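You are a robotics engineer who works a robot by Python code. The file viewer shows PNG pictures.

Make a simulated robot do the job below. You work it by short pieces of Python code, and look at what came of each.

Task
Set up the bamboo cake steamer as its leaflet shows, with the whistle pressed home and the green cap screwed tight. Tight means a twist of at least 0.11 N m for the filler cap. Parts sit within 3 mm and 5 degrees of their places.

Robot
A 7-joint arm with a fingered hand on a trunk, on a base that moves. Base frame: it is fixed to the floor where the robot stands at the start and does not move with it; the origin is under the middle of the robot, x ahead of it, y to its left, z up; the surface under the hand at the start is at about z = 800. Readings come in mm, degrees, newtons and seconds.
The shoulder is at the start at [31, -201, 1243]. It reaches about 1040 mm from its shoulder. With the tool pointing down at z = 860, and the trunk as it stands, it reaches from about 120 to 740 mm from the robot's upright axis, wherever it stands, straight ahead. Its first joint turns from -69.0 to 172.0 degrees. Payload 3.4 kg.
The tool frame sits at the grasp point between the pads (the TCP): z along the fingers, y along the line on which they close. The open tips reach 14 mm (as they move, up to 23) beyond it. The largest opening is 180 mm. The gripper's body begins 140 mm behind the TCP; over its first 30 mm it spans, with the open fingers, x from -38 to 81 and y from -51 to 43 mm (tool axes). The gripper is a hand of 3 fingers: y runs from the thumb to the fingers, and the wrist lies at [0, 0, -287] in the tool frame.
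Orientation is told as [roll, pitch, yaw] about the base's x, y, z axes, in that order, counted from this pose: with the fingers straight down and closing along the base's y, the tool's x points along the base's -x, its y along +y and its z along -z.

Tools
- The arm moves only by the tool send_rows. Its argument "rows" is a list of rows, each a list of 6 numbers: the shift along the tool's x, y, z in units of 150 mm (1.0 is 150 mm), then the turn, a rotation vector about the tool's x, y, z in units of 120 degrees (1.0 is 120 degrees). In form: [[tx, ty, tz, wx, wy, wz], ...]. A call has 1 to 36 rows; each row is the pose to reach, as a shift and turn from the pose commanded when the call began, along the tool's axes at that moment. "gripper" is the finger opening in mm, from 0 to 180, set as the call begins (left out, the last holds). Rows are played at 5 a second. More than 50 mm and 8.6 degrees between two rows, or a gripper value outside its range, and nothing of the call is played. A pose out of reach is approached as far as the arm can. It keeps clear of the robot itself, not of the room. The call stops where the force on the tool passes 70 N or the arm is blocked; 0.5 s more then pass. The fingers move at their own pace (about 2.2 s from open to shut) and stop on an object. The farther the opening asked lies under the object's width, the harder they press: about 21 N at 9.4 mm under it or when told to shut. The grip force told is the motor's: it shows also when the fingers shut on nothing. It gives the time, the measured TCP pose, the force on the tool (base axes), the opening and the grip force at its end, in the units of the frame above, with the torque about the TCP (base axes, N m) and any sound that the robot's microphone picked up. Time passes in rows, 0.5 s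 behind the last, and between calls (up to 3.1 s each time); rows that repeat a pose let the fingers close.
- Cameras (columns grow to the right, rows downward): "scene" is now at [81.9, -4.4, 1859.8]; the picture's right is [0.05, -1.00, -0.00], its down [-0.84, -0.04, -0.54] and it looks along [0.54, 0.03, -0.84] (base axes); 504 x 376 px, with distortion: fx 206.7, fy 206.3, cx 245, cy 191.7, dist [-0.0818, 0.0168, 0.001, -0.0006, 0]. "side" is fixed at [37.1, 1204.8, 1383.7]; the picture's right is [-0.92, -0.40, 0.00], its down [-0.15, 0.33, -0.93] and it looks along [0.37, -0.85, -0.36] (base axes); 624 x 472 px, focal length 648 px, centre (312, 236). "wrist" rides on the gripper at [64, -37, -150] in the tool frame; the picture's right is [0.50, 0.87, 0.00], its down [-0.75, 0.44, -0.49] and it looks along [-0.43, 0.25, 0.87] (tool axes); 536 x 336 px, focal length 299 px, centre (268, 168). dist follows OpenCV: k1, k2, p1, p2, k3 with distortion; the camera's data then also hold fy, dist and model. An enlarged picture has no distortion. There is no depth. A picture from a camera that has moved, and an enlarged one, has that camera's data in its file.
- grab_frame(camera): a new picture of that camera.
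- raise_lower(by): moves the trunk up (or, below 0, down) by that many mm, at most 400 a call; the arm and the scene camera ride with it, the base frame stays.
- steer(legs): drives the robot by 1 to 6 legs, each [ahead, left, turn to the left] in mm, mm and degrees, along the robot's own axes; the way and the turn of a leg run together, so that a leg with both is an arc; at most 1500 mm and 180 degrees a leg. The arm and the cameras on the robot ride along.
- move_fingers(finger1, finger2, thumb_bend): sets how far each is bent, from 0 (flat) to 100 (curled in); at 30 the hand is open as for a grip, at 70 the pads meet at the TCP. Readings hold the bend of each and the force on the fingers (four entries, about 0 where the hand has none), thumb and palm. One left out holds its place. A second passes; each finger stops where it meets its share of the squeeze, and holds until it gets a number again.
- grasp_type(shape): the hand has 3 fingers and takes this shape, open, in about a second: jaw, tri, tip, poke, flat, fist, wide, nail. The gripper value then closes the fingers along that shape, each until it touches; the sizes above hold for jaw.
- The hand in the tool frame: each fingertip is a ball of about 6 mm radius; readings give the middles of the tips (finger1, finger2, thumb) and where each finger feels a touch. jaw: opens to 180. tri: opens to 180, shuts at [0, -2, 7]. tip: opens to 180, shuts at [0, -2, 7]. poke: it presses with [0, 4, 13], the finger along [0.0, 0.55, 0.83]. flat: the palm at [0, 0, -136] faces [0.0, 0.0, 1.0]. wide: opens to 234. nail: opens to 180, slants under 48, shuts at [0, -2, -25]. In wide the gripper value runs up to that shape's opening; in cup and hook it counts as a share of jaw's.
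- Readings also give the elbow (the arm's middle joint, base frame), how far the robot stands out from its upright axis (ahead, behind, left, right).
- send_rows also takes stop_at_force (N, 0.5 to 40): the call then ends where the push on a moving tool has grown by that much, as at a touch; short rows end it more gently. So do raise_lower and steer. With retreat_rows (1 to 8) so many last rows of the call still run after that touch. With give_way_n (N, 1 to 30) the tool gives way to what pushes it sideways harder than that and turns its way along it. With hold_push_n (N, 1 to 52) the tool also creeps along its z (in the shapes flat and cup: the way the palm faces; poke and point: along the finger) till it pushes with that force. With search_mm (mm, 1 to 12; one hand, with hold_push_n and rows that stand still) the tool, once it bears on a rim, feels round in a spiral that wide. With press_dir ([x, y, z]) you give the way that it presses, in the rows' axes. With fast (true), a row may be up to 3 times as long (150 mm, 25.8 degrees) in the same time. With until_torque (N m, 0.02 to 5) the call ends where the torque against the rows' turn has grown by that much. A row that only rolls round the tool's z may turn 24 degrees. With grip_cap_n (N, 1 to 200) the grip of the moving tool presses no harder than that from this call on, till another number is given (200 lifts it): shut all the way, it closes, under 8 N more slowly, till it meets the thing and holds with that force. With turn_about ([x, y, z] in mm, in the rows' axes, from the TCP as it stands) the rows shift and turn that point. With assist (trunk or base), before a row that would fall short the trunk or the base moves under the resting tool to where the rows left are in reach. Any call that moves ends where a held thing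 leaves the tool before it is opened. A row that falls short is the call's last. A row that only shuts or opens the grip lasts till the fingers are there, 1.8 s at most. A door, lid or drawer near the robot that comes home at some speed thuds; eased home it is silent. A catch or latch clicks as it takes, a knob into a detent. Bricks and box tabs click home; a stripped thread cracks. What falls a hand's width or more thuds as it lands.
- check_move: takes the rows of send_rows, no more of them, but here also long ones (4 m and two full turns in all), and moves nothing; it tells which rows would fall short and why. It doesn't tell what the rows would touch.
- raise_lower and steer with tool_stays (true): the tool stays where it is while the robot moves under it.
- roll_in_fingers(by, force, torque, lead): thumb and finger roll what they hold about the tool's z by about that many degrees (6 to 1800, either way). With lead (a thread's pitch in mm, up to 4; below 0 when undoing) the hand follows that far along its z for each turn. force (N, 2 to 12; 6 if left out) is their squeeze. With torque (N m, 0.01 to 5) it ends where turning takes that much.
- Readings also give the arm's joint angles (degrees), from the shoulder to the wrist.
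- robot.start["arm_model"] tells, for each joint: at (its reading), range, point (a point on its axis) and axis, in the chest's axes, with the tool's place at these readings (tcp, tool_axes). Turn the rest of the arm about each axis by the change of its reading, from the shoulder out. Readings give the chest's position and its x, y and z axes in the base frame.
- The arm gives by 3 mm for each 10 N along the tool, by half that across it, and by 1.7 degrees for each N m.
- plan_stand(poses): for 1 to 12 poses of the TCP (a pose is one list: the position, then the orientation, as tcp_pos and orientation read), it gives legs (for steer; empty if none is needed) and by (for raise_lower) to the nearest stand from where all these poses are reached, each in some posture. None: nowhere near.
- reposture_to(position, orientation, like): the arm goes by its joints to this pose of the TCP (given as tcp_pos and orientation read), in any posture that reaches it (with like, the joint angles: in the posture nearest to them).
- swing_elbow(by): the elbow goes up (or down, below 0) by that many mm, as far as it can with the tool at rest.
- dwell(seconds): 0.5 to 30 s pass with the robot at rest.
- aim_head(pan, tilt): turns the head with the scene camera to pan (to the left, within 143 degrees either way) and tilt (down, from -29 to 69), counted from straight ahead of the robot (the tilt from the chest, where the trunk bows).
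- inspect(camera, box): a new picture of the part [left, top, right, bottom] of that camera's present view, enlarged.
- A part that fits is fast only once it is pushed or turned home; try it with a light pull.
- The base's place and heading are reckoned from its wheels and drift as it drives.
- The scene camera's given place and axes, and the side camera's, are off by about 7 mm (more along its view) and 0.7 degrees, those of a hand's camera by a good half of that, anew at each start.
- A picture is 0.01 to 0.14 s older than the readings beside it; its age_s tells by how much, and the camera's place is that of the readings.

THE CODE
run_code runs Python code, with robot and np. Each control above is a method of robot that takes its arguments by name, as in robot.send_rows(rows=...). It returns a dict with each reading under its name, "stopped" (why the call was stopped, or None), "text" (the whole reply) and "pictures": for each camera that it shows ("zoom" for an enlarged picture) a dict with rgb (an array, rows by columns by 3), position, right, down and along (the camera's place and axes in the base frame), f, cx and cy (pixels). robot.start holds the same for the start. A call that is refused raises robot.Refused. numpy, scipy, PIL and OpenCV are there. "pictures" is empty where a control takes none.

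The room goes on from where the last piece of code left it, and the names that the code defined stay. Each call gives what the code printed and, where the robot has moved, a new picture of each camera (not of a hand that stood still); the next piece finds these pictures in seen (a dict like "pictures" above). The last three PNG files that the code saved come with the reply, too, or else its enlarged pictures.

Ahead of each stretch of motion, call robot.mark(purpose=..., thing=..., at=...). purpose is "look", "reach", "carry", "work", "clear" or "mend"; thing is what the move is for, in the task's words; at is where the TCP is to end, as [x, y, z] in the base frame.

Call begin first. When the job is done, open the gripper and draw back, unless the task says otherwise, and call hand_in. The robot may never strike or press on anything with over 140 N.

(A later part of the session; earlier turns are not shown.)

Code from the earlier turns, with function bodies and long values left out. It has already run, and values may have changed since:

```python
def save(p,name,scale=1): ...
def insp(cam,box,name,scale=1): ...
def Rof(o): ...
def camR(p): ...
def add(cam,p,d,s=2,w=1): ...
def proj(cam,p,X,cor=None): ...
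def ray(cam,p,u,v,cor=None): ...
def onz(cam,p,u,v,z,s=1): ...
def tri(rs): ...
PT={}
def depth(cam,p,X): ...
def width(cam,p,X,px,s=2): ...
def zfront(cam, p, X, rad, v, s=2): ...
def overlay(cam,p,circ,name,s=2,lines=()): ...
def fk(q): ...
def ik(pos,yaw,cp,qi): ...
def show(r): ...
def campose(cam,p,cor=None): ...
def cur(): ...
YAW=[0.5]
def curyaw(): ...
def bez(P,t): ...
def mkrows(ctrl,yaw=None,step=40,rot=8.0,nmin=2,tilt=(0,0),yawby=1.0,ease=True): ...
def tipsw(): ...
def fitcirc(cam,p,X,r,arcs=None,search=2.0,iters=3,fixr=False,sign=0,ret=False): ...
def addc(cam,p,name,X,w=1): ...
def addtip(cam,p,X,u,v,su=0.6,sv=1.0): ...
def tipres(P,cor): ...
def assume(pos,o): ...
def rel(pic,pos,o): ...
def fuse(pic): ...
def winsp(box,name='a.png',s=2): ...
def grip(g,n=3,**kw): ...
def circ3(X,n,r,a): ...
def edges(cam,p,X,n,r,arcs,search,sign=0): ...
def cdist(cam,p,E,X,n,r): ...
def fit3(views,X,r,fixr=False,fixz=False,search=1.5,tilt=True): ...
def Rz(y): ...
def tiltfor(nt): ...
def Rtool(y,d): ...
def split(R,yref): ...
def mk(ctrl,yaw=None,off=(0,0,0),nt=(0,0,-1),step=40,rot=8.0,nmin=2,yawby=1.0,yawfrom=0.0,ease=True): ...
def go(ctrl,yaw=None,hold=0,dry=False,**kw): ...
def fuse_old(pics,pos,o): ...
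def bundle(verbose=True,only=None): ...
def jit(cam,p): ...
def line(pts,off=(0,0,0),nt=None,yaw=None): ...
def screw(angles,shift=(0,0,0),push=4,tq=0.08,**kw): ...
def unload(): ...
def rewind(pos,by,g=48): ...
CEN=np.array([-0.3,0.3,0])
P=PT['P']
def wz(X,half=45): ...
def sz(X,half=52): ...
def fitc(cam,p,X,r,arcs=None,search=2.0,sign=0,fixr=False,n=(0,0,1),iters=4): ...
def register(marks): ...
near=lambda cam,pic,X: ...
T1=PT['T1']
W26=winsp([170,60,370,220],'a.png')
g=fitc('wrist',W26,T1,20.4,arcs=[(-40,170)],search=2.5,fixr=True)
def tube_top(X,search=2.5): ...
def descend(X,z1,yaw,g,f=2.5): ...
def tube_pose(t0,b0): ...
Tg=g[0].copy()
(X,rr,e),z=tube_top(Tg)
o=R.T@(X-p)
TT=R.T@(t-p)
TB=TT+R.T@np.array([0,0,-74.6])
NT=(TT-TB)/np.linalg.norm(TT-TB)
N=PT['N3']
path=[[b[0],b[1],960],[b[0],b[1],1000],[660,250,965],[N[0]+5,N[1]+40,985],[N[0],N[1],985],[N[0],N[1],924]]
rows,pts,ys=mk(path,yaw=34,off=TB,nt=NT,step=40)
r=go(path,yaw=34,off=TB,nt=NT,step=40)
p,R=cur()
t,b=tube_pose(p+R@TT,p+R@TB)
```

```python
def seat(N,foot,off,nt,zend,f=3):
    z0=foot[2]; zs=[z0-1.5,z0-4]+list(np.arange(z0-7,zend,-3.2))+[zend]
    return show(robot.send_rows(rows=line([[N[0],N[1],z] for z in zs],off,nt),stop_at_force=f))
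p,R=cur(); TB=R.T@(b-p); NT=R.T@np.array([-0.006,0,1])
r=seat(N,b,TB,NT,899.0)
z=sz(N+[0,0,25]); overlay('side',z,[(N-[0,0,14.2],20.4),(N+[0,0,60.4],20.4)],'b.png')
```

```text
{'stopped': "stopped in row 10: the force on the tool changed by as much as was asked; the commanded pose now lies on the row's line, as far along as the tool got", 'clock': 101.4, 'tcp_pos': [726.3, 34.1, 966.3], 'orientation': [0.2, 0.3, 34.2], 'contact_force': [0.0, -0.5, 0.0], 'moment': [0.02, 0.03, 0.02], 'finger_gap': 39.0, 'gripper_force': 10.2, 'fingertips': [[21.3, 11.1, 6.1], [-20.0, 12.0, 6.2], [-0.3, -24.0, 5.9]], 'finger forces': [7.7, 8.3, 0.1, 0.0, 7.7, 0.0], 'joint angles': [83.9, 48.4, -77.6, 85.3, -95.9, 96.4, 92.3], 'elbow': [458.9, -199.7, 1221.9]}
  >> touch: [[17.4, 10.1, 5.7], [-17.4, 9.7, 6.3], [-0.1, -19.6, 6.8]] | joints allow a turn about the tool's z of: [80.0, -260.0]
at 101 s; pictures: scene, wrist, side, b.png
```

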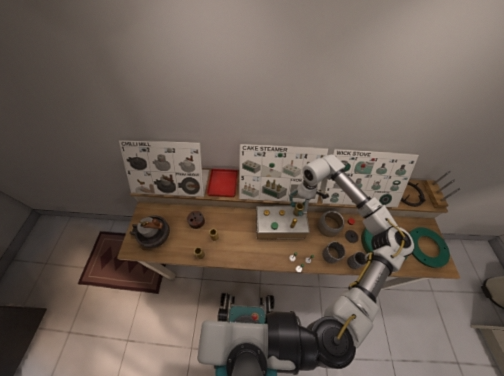

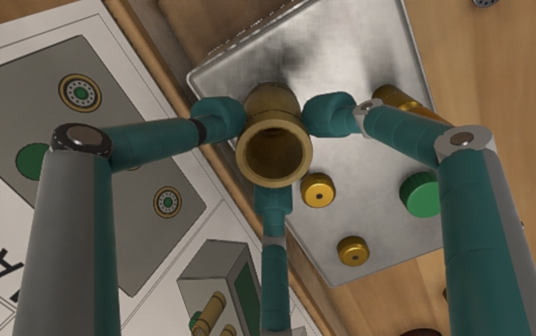

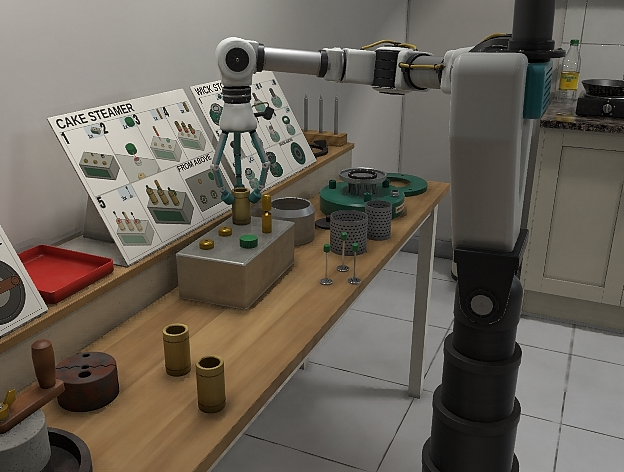

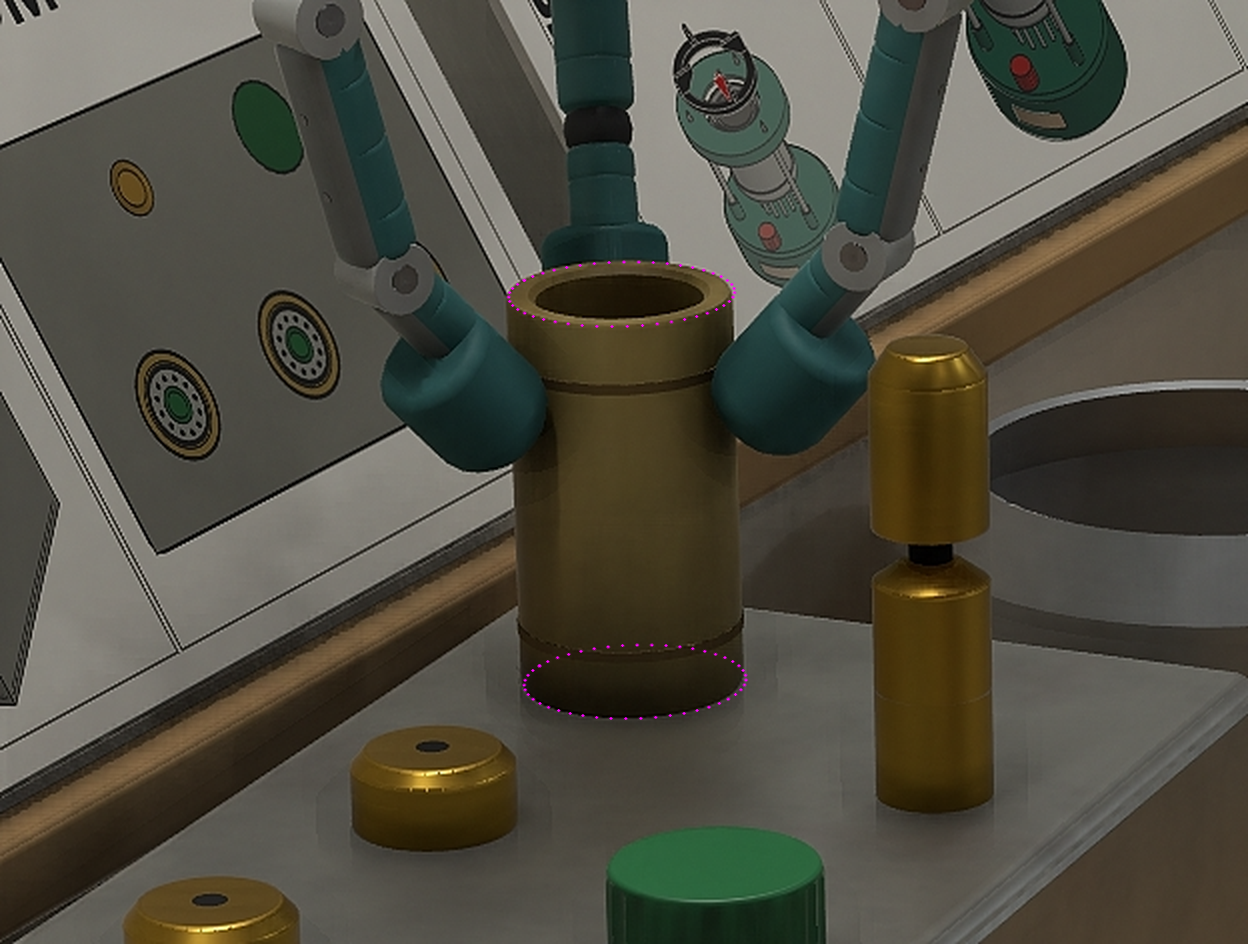

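```python
def leave_to(X,zh,yaw,g,thing_old,thing_new,zgrip,top=1075):
    fuse(dict(robot.grab_frame(camera='wrist')['pictures']['wrist'])); p,R=cur()
    robot.mark(purpose='clear',thing=thing_old,at=[float(p[0]),float(p[1]),float(p[2]+40)])
    grip(g,1)
    fuse(dict(robot.grab_frame(camera='wrist')['pictures']['wrist'])); p,R=cur()
    path=[[p[0],p[1],top],[p[0],p[1],top],[X[0],X[1],top-30],[X[0],X[1],zh]]
    rows,pts,ys=mk(path,yaw=yaw,yawfrom=0.15,yawby=0.9,step=42); print(np.round(np.c_[pts,ys]).astype(int).tolist())
    robot.mark(purpose='reach',thing=thing_new,at=[float(X[0]),float(X[1]),zgrip])
    return go(path,yaw=yaw,yawfrom=0.15,yawby=0.9,step=42)
YAW[0]=34; T2=PT['T2']
r=leave_to(T2,900,34,54,'bamboo tube','bamboo tube',867)
W26=winsp([170,60,370,220],'a.png'); p,R=cur(); print(p)
g=fitc('wrist',W26,T2,15.2,search=3,sign=1); print(g,R.T@(g[0]-p))
overlay('wrist',W26,[(g[0],g[1]),(g[0]-[0,0,74.6],20.4)]+[(x,6) for x in tipsw()],'a.png')
N=PT['N3'];z=sz(N+[0,0,25]); overlay('side',z,[(N-[0,0,14.2],20.4),(N+[0,0,60.4],20.4)],'b.png')
```

```text
{'stopped': None, 'clock': 103.0, 'tcp_pos': [726.4, 34.1, 966.5], 'orientation': [0.1, 0.3, 34.2], 'contact_force': [-0.1, 0.3, 0.2], 'moment': [0.01, 0.0, 0.0], 'finger_gap': 54.7, 'gripper_force': 0.1, 'fingertips': [[29.0, 15.7, 7.2], [-28.9, 16.1, 7.3], [0.1, -33.0, 6.1]], 'finger forces': [0.0, 0.1, 0.0, 0.0, 0.0, 0.1], 'joint angles': [83.9, 48.4, -77.6, 85.3, -95.9, 96.4, 92.3], 'elbow': [458.9, -199.7, 1221.9]}
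  >> mean force: [-0.06, 0.02, 0.02] | joints allow a turn about the tool's z of: [80.0, -260.0]
[[726, 34, 967, 34], [726, 34, 983, 34], [725, 39, 1016, 34], [717, 67, 1044, 34], [706, 106, 1052, 34], [694, 146, 1051, 34], [683, 186, 1048, 34], [671, 225, 1041, 34], [660, 265, 1033, 34], [649, 303, 1022, 34], [638, 341, 1009, 34], [627, 378, 993, 34], [617, 413, 973, 34], [609, 443, 946, 34], [604, 458, 916, 34], [604, 460, 900, 34]]
{'stopped': None, 'clock': 106.7, 'tcp_pos': [605.4, 461.0, 899.4], 'orientation': [0.1, -0.2, 33.7], 'contact_force': [-1.3, -0.4, -0.4], 'moment': [0.03, 0.01, 0.05], 'finger_gap': 54.7, 'gripper_force': 0.0, 'fingertips': [[29.0, 15.7, 7.2], [-28.9, 16.1, 7.3], [0.1, -33.0, 6.1]], 'finger forces': [0.0, 0.0, 0.1, 0.1, 0.1, 0.1], 'joint angles': [82.6, -0.8, -88.2, 76.7, -99.5, 89.4, 134.2], 'elbow': [558.3, 110.0, 1194.6]}
  >> joints allow a turn about the tool's z of: [40.0, -300.0]
[605.5  461.34 899.31]
(array([604.2 , 460.3 , 875.54]), np.float64(15.17925312589161), np.float64(0.04388074097029912)) [ 1.78 -0.22 23.76]
at 107 s; pictures: scene, wrist, side, a.png, b.png
```

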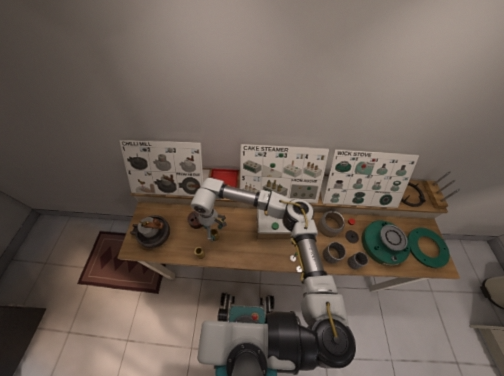

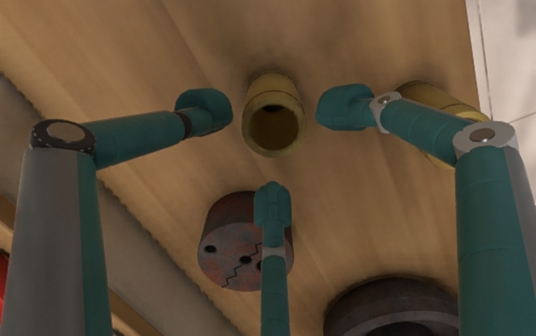

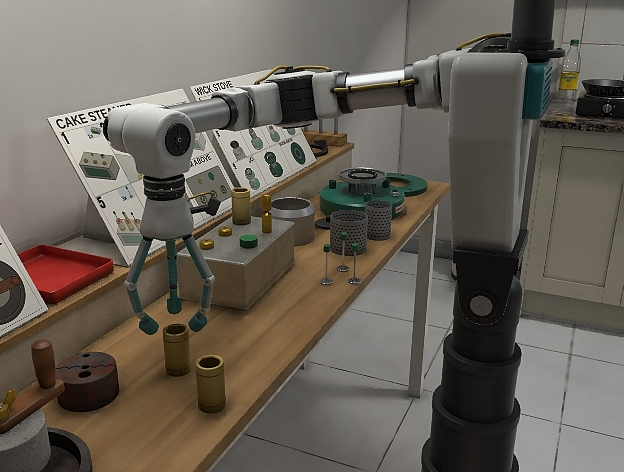

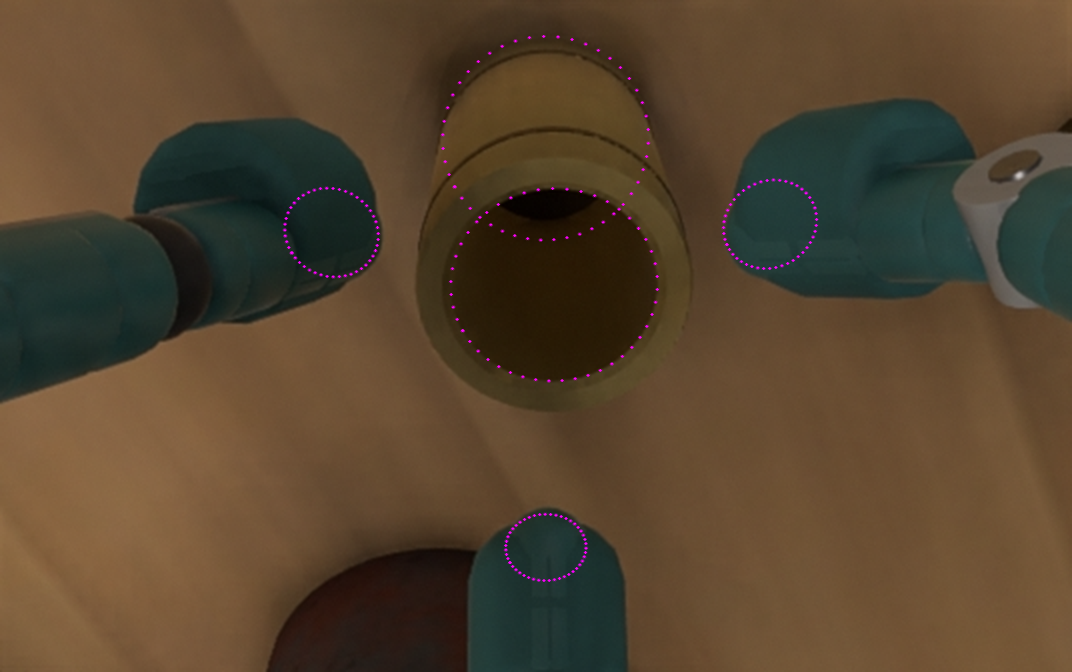

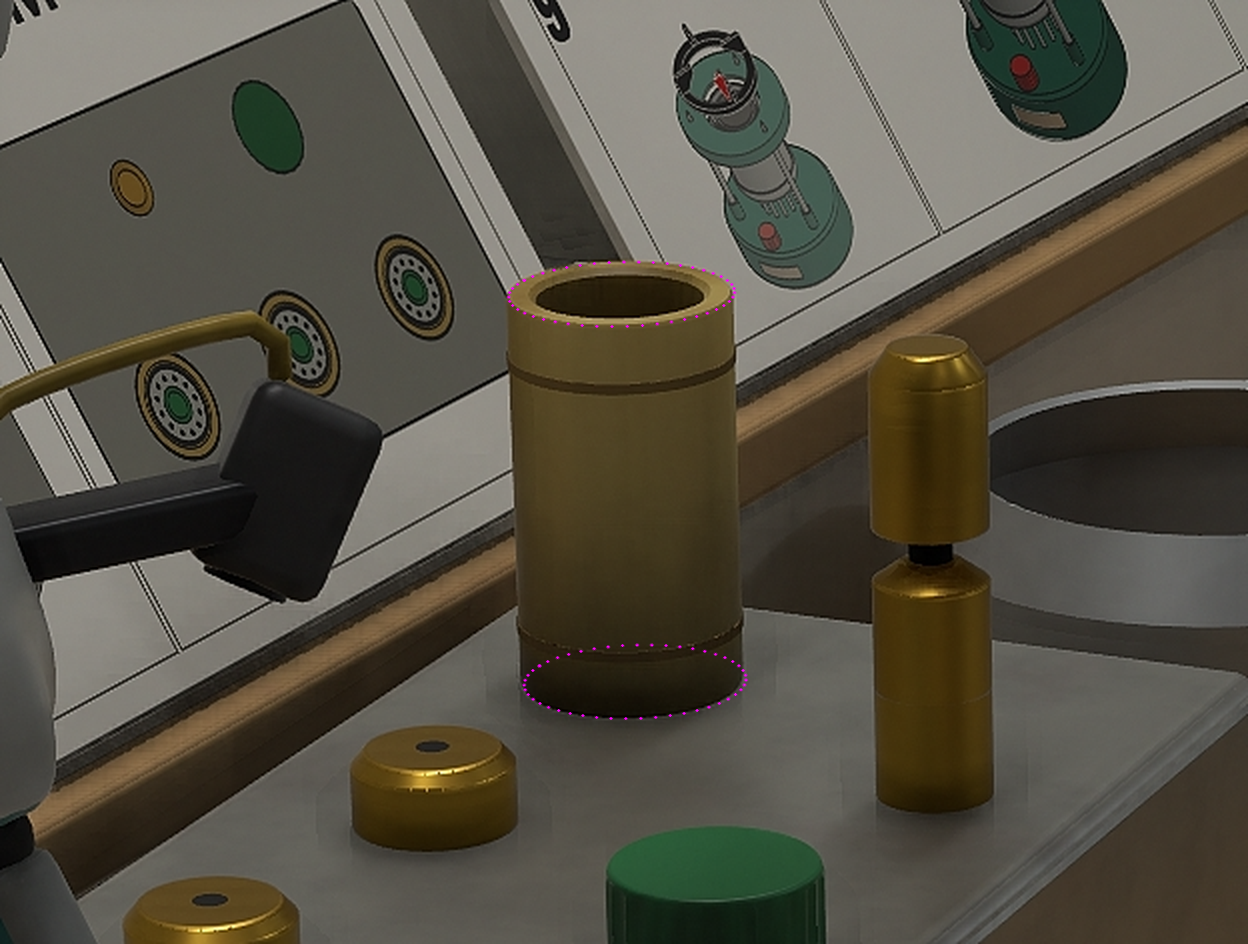

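```python
def tube_top(X,search=3):
    z=wz(X,70); Xf,rr,e=fitc('wrist',z,X-[0,0,1.5],15.2,search=search,sign=1)
    return (Xf+[0,0,1.5],rr,e),z
def tube_pose(t0,b0):
    Wz=wz(t0*0.6+b0*0.4,92); Dz=sz((t0+b0)/2); aw=near('wrist',Wz,b0); asd=near('side',Dz,b0)
    t=fit3([('wrist',Wz,[(aw+85,aw+275)]),('side',Dz,[(asd+110,asd+250)])],t0,20.4,fixr=True,tilt=False,search=2.0)
    b0=b0+(t[0]-t0)
    b=fit3([('wrist',Wz,[(aw-60,aw+60)]),('side',Dz,[(asd-85,asd+85)])],b0,20.4,fixr=True,tilt=False,search=2.0)
    d=t[0]-b[0]; print('top',t[0],round(t[3],2),'foot',b[0],round(b[3],2),'len',round(np.linalg.norm(d),1),'lean',np.degrees(d[:2]/d[2]))
    cs=[(b[0],20.4),(t[0],20.4)]; overlay('wrist',Wz,cs,'a.png'); overlay('side',Dz,cs,'b.png')
    return t[0],b[0]
def pick_tube(T):
    (Tg,rr,e),z=tube_top(T); print(Tg,rr,e)
    assert e<0.2 and abs(rr-15.2)<0.6
    r=descend(Tg,867,34,52)
    (X,rr,e),z=tube_top(Tg); p,R=cur(); o=R.T@(X-p); print(X,rr,e,o)
    assert not r['stopped'] and e<0.2 and abs(rr-15.2)<0.6 and np.hypot(*o[:2])<2.8
    show(robot.send_rows(rows=[list((o-CEN)*[1,1,0]/150*0.7)+[0,0,0]]*4,gripper=28,grip_cap_n=10))
    return tube_pose(X+[0,0,0.8],X-[0,0,73.8])
t,b=pick_tube(T2)
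```

```text
[604.45 460.87 875.54] 15.335935615628268 0.02806251095056178
{'stopped': None, 'clock': 108.5, 'tcp_pos': [604.6, 459.9, 869.5], 'orientation': [-0.1, 0.0, 34.2], 'contact_force': [0.5, -0.6, 0.2], 'moment': [0.02, -0.02, 0.0], 'finger_gap': 51.3, 'gripper_force': 0.0, 'fingertips': [[28.3, 15.9, 6.8], [-28.3, 16.5, 7.0], [-0.2, -31.9, 6.8]], 'finger forces': [0.0, 0.0, 0.0, 0.0, 0.0, 0.1], 'joint angles': [80.6, -1.1, -89.9, 75.6, -101.1, 87.6, 133.3], 'elbow': [556.9, 109.7, 1179.2]}
  >> joints allow a turn about the tool's z of: [40.0, -300.0]
[603.92 460.92 875.54] 15.318945113740167 0.01751672696175562 [ 0.16  0.4  -6.  ]
{'stopped': None, 'clock': 109.9, 'tcp_pos': [604.7, 459.9, 869.4], 'orientation': [-0.1, 0.0, 34.2], 'contact_force': [0.0, -0.9, -0.2], 'moment': [0.0, 0.01, -0.01], 'finger_gap': 37.6, 'gripper_force': 9.2, 'fingertips': [[19.8, 11.8, 6.8], [-20.6, 12.6, 7.1], [-0.6, -23.7, 6.2]], 'finger forces': [9.0, 8.7, 0.0, 0.1, 9.3, 0.0], 'joint angles': [80.6, -1.1, -89.9, 75.6, -101.2, 87.6, 133.3], 'elbow': [559.4, 107.4, 1179.0]}
  >> mean force: [-0.01, 0.02, 0.01] | touch: [[16.4, 10.7, 6.6], [-16.9, 9.9, 6.1], [0.5, -19.5, 5.6]] | joints allow a turn about the tool's z of: [40.0, -300.0]
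top [603.81 460.53 876.53] 0.1 foot [604.48 462.36 802.81] 0.17 len 73.7 lean [-0.53 -1.43]
at 110 s; pictures: scene, wrist, side, a.png, b.png
```

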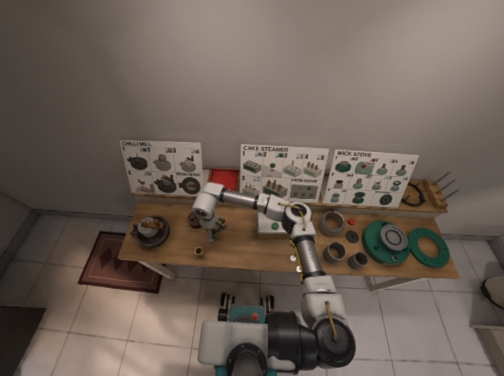

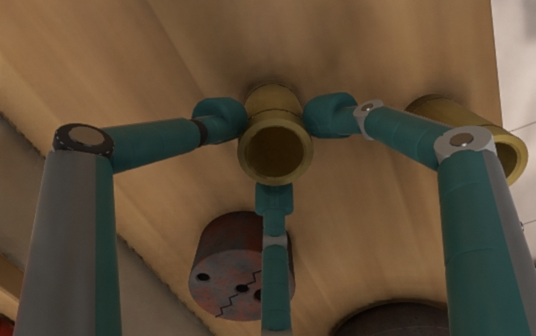

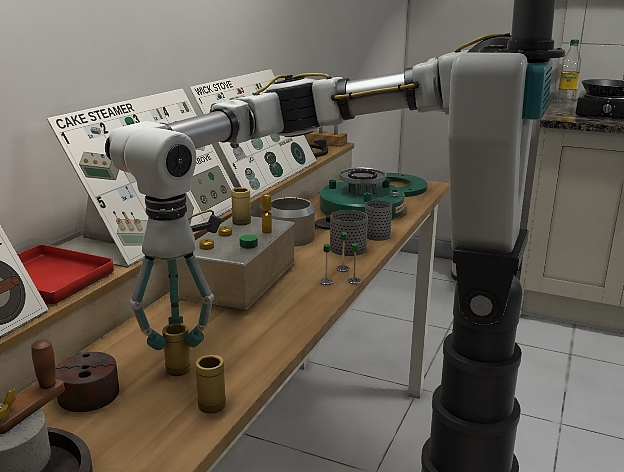

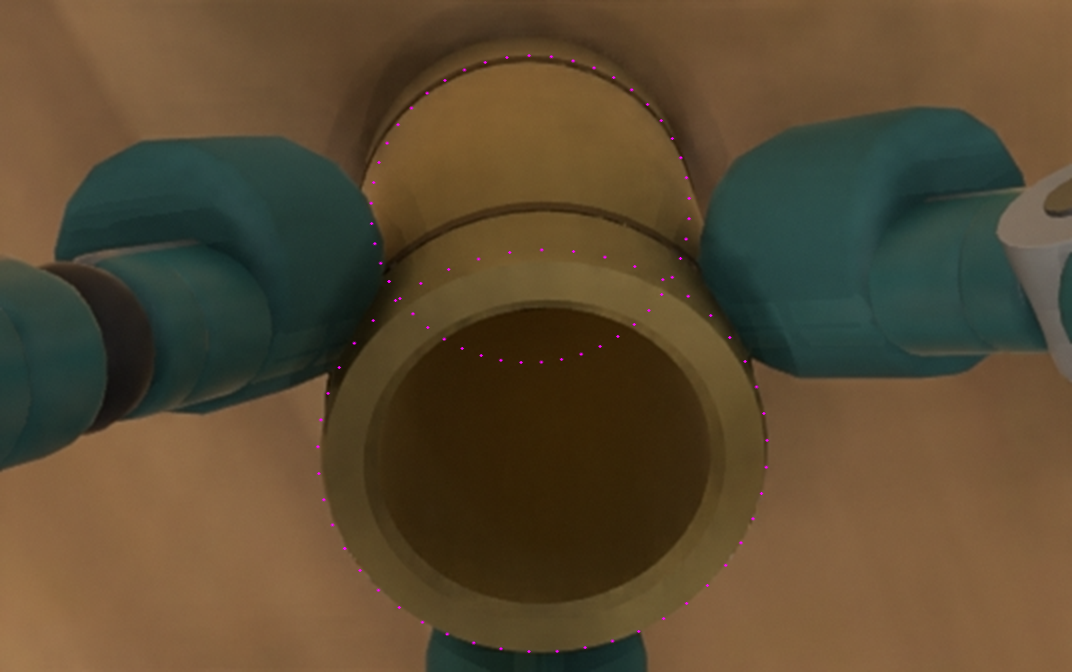

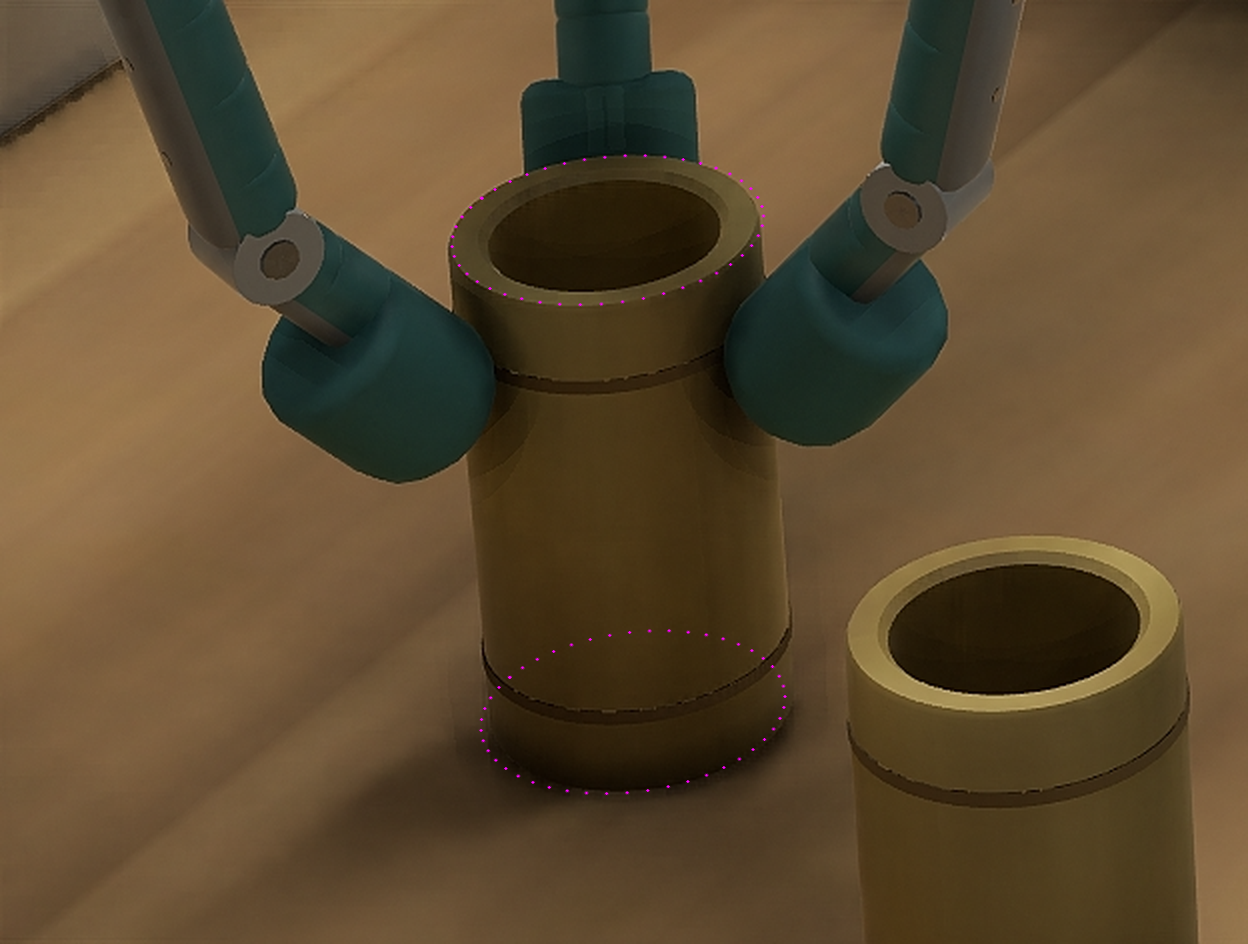

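```python
def carry_tube(t,N,via):
    global TT,TB
    p,R=cur(); TT=R.T@(t-p); TB=TT+R.T@np.array([0,0,-74.6]); print(TT,TB)
    NT=(TT-TB)/np.linalg.norm(TT-TB); b=p+R@TB
    path=[[b[0],b[1],930],[b[0],b[1],985],via,[N[0],N[1],990],[N[0],N[1],924]]
    rows,pts,ys=mk(path,yaw=34,off=TB,nt=NT,step=42); print(np.round(pts).astype(int).tolist())
    robot.mark(purpose='carry',thing='bamboo tube',at=[float(N[0]),float(N[1]),967])
    return go(path,yaw=34,off=TB,nt=NT,step=42)
N=PT['N2']
r=carry_tube(t,N,[695,200,975])
register(['N1'])
p,R=cur(); print(p); t,b=tube_pose(p+R@TT,p+R@TB); print(b-N)
```

```text
[ 0.5   0.21 -7.14] [ 0.53  0.34 67.46]
[[604, 461, 802], [604, 460, 818], [604, 459, 850], [607, 451, 889], [615, 430, 921], [625, 398, 943], [638, 362, 956], [650, 325, 965], [663, 288, 970], [676, 250, 972], [689, 212, 972], [701, 174, 969], [713, 137, 960], [720, 115, 940], [721, 112, 924]]
{'stopped': None, 'clock': 113.2, 'tcp_pos': [721.3, 110.6, 990.0], 'orientation': [-0.1, 0.0, 34.2], 'contact_force': [-0.4, 0.4, 0.0], 'moment': [0.0, -0.01, 0.01], 'finger_gap': 37.6, 'gripper_force': 9.5, 'fingertips': [[19.7, 12.9, 7.3], [-20.8, 12.0, 7.2], [-0.6, -23.7, 6.2]], 'finger forces': [8.7, 9.3, 0.0, 0.0, 8.7, 0.0], 'joint angles': [87.8, 40.9, -80.3, 86.4, -93.8, 97.0, 101.3], 'elbow': [497.9, -161.0, 1236.9]}
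  >> touch: [[17.1, 10.9, 7.3], [-17.0, 9.4, 7.0], [0.5, -19.4, 6.2]] | joints allow a turn about the tool's z of: [70.0, -270.0]
  mark N1 [0.09 0.49 0.  ] 0.11
  shift [-0.06 -0.32 -0.22]
[721.28 111.07 989.54]
top [720.76 111.01 996.94] 0.06 foot [721.27 110.86 922.11] 0.06 len 74.8 lean [-0.4   0.12]
[ 0.36 -1.07  6.64]
at 113 s; pictures: scene, wrist, side, a.png, b.png
```

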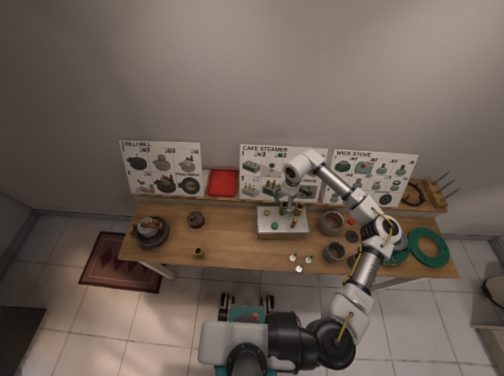

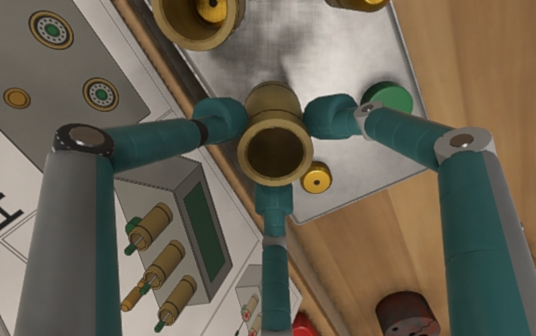

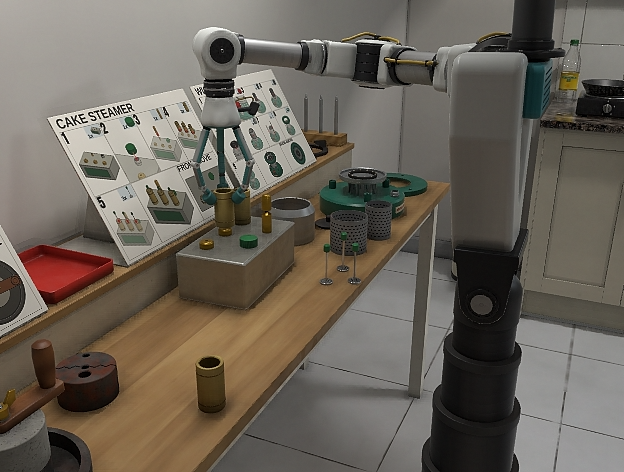

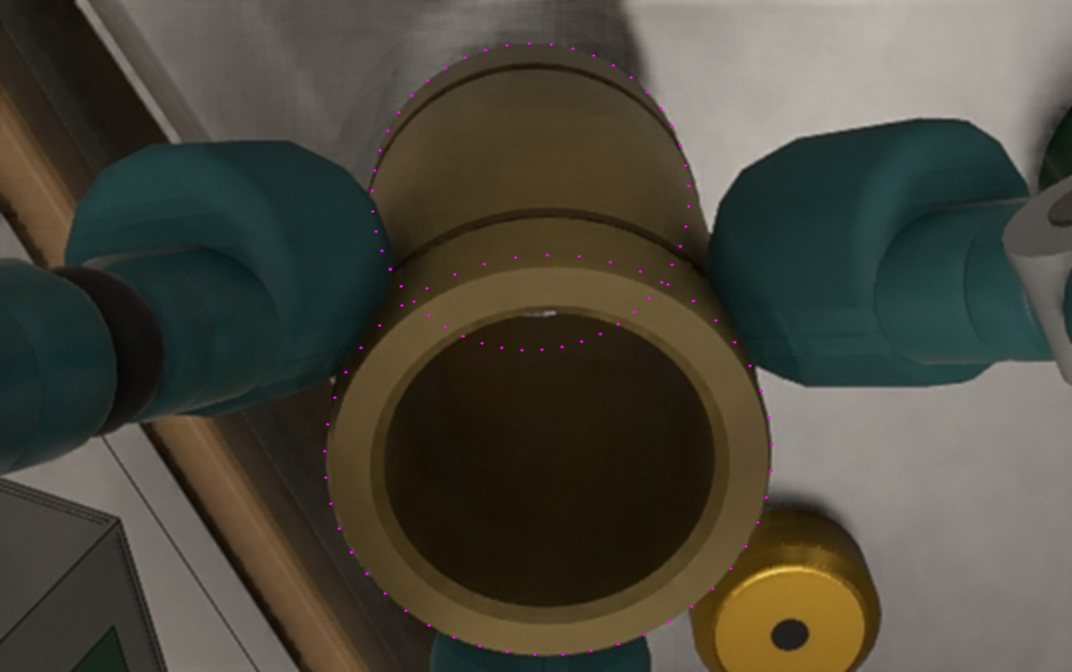

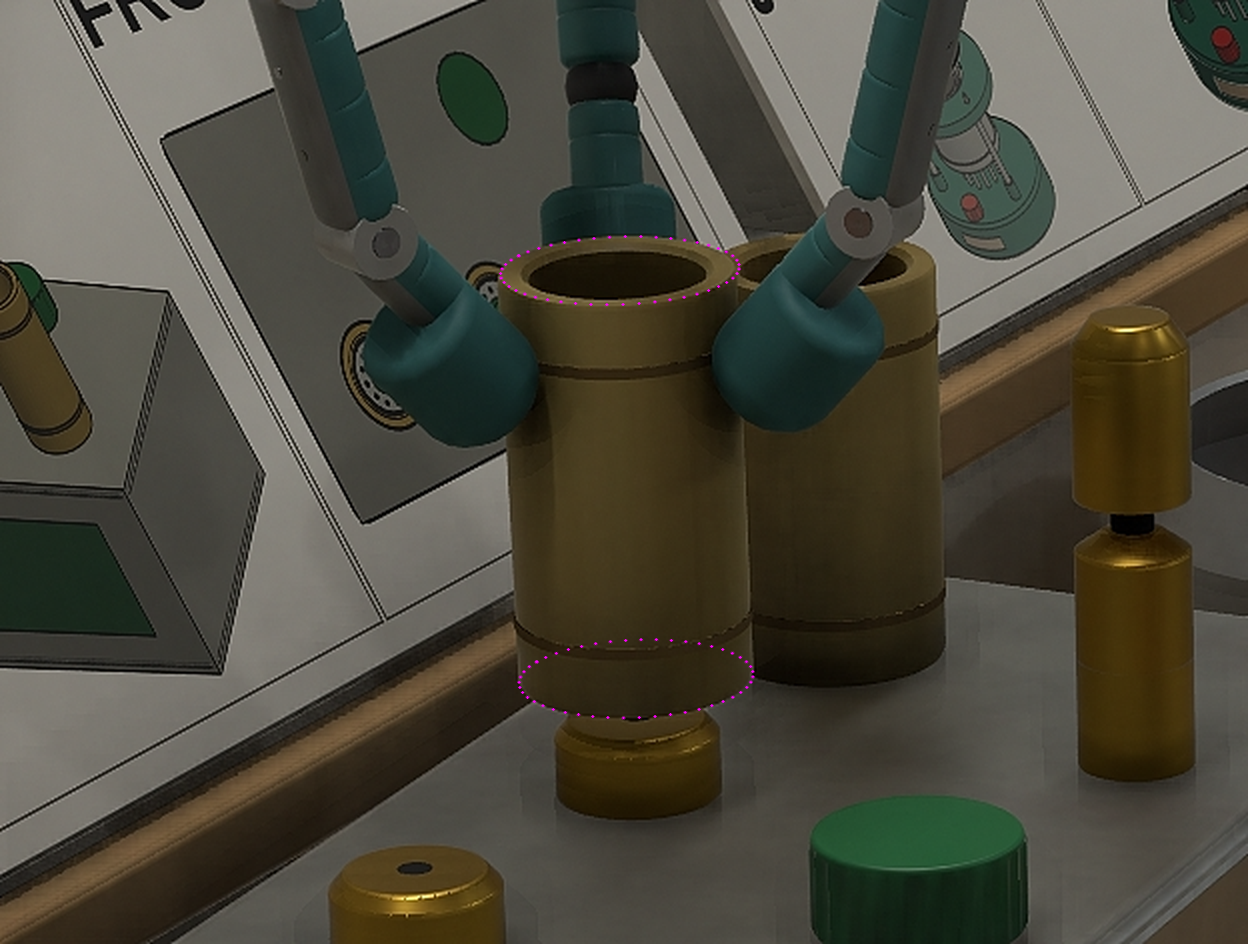

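```python
p,R=cur(); TB=R.T@(b-p); NT=R.T@np.array([-0.004,0.001,1])
r=seat(N,b,TB,NT,899.0)
z=sz(N+[0,0,25]); overlay('side',z,[(N-[0,0,14.2],20.4),(N+[0,0,60.4],20.4)],'b.png')
```

```text
{'stopped': None, 'clock': 115.2, 'tcp_pos': [722.0, 111.8, 968.8], 'orientation': [-0.1, 0.0, 34.2], 'contact_force': [0.4, -0.1, 0.7], 'moment': [-0.01, 0.01, -0.01], 'finger_gap': 37.5, 'gripper_force': 10.3, 'fingertips': [[20.0, 12.3, 7.1], [-20.1, 11.9, 7.7], [-0.6, -23.7, 6.2]], 'finger forces': [9.0, 9.1, 0.0, 0.1, 8.8, 0.0], 'joint angles': [86.1, 40.8, -80.8, 86.5, -95.0, 95.3, 101.4], 'elbow': [493.2, -157.0, 1228.8]}
  >> touch: [[17.0, 10.1, 7.5], [-17.5, 11.7, 7.0], [0.2, -18.9, 5.7]] | joints allow a turn about the tool's z of: [70.0, -270.0]
at 115 s; pictures: scene, wrist, side, b.png
```

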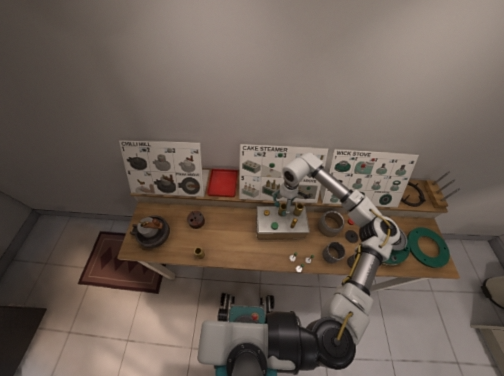

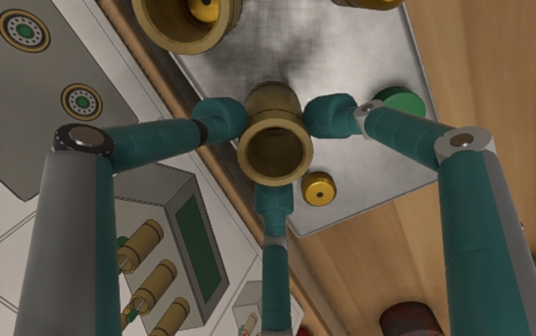

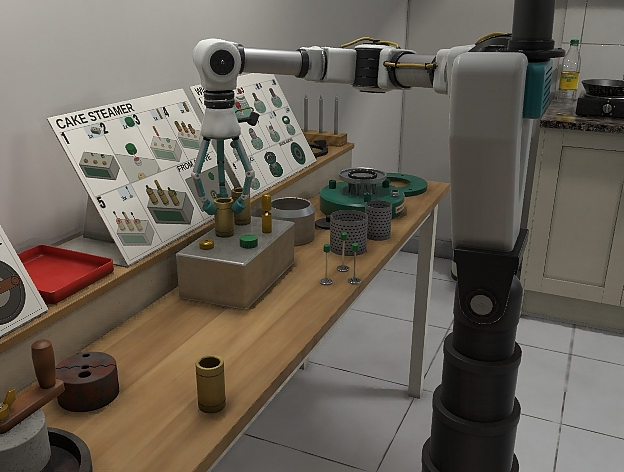

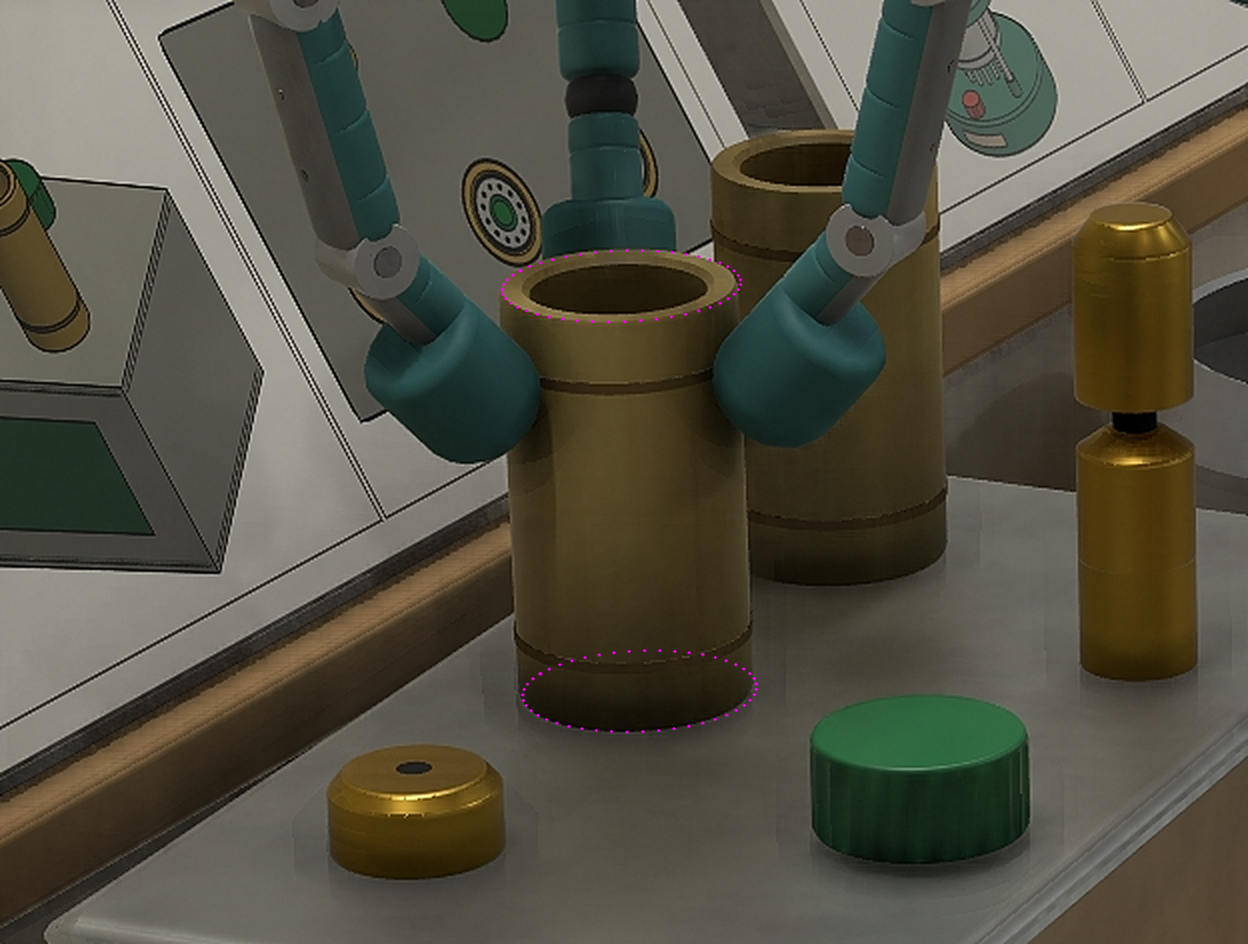

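```python
YAW[0]=34; T3=PT['T3']
r=leave_to(T3,900,34,54,'bamboo tube','bamboo tube',867)
t,b=pick_tube(T3)
```

```text
{'stopped': None, 'clock': 116.5, 'tcp_pos': [721.5, 111.7, 967.5], 'orientation': [0.2, 0.4, 34.2], 'contact_force': [-0.4, -0.2, 0.0], 'moment': [0.0, -0.05, 0.0], 'finger_gap': 54.7, 'gripper_force': 0.1, 'fingertips': [[29.3, 16.9, 7.0], [-27.8, 17.2, 7.0], [-0.2, -32.7, 7.5]], 'finger forces': [0.1, 0.0, 0.0, 0.1, 0.0, 0.0], 'joint angles': [86.1, 40.6, -80.8, 86.0, -94.7, 95.5, 101.1], 'elbow': [495.0, -158.7, 1228.8]}
  >> mean force: [0.26, -0.14, 0.59] | joints allow a turn about the tool's z of: [70.0, -270.0]
[[721, 113, 968, 34], [721, 113, 984, 34], [719, 117, 1016, 34], [707, 141, 1043, 34], [688, 175, 1051, 34], [669, 210, 1052, 34], [650, 245, 1049, 34], [632, 280, 1044, 34], [613, 315, 1037, 34], [594, 349, 1029, 34], [576, 383, 1018, 34], [558, 416, 1006, 34], [541, 449, 990, 34], [524, 479, 970, 34], [510, 505, 944, 34], [503, 519, 916, 34], [502, 521, 900, 34]]
{'stopped': None, 'clock': 120.7, 'tcp_pos': [503.9, 521.0, 901.8], 'orientation': [-0.2, -0.1, 33.8], 'contact_force': [-0.1, -0.4, 0.3], 'moment': [-0.04, -0.02, 0.01], 'finger_gap': 54.8, 'gripper_force': 0.1, 'fingertips': [[29.3, 16.9, 7.0], [-30.0, 16.5, 7.0], [-0.2, -32.7, 7.5]], 'finger forces': [0.0, 0.0, 0.0, 0.0, 0.0, 0.1], 'joint angles': [83.3, -10.2, -90.9, 81.7, -98.6, 89.7, 148.8], 'elbow': [549.3, 168.7, 1197.3]}
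  >> joints allow a turn about the tool's z of: [20.0, -320.0]
[502.68 522.19 875.5 ] 15.322104859785977 0.018137896492349155
{'stopped': None, 'clock': 122.6, 'tcp_pos': [502.9, 520.6, 866.6], 'orientation': [0.2, -0.1, 34.1], 'contact_force': [0.0, 0.7, -0.2], 'moment': [0.01, -0.02, -0.01], 'finger_gap': 51.9, 'gripper_force': 0.1, 'fingertips': [[27.9, 15.8, 6.8], [-28.2, 16.2, 7.7], [0.2, -31.8, 7.2]], 'finger forces': [0.1, 0.1, 0.0, 0.0, 0.0, 0.0], 'joint angles': [80.6, -10.0, -93.2, 80.9, -100.8, 86.8, 147.8], 'elbow': [545.6, 165.7, 1180.4]}
  >> joints allow a turn about the tool's z of: [20.0, -320.0]
[502.86 521.03 875.5 ] 15.326845217532961 0.01714826750546943 [ 0.57  0.1  -9.04]
{'stopped': None, 'clock': 124.0, 'tcp_pos': [502.7, 520.1, 866.5], 'orientation': [0.3, -0.2, 34.1], 'contact_force': [-0.6, 1.0, -0.5], 'moment': [-0.01, 0.01, 0.02], 'finger_gap': 37.7, 'gripper_force': 10.8, 'fingertips': [[20.9, 12.1, 6.6], [-19.7, 12.1, 7.4], [-0.4, -23.1, 6.4]], 'finger forces': [9.1, 8.7, 0.0, 0.1, 9.0, 0.0], 'joint angles': [80.6, -9.9, -93.2, 81.0, -100.9, 86.8, 147.9], 'elbow': [548.6, 164.3, 1177.3]}
  >> mean force: [0.06, -0.1, 0.02] | touch: [[18.0, 10.4, 6.8], [-16.7, 9.2, 7.3], [0.0, -19.2, 5.9]] | joints allow a turn about the tool's z of: [20.0, -320.0]
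top [501.64 521.45 877.1 ] 0.1 foot [503.46 521.73 801.59] 0.12 len 75.5 lean [-1.38 -0.21]
at 124 s; pictures: scene, wrist, side, a.png, b.png
```

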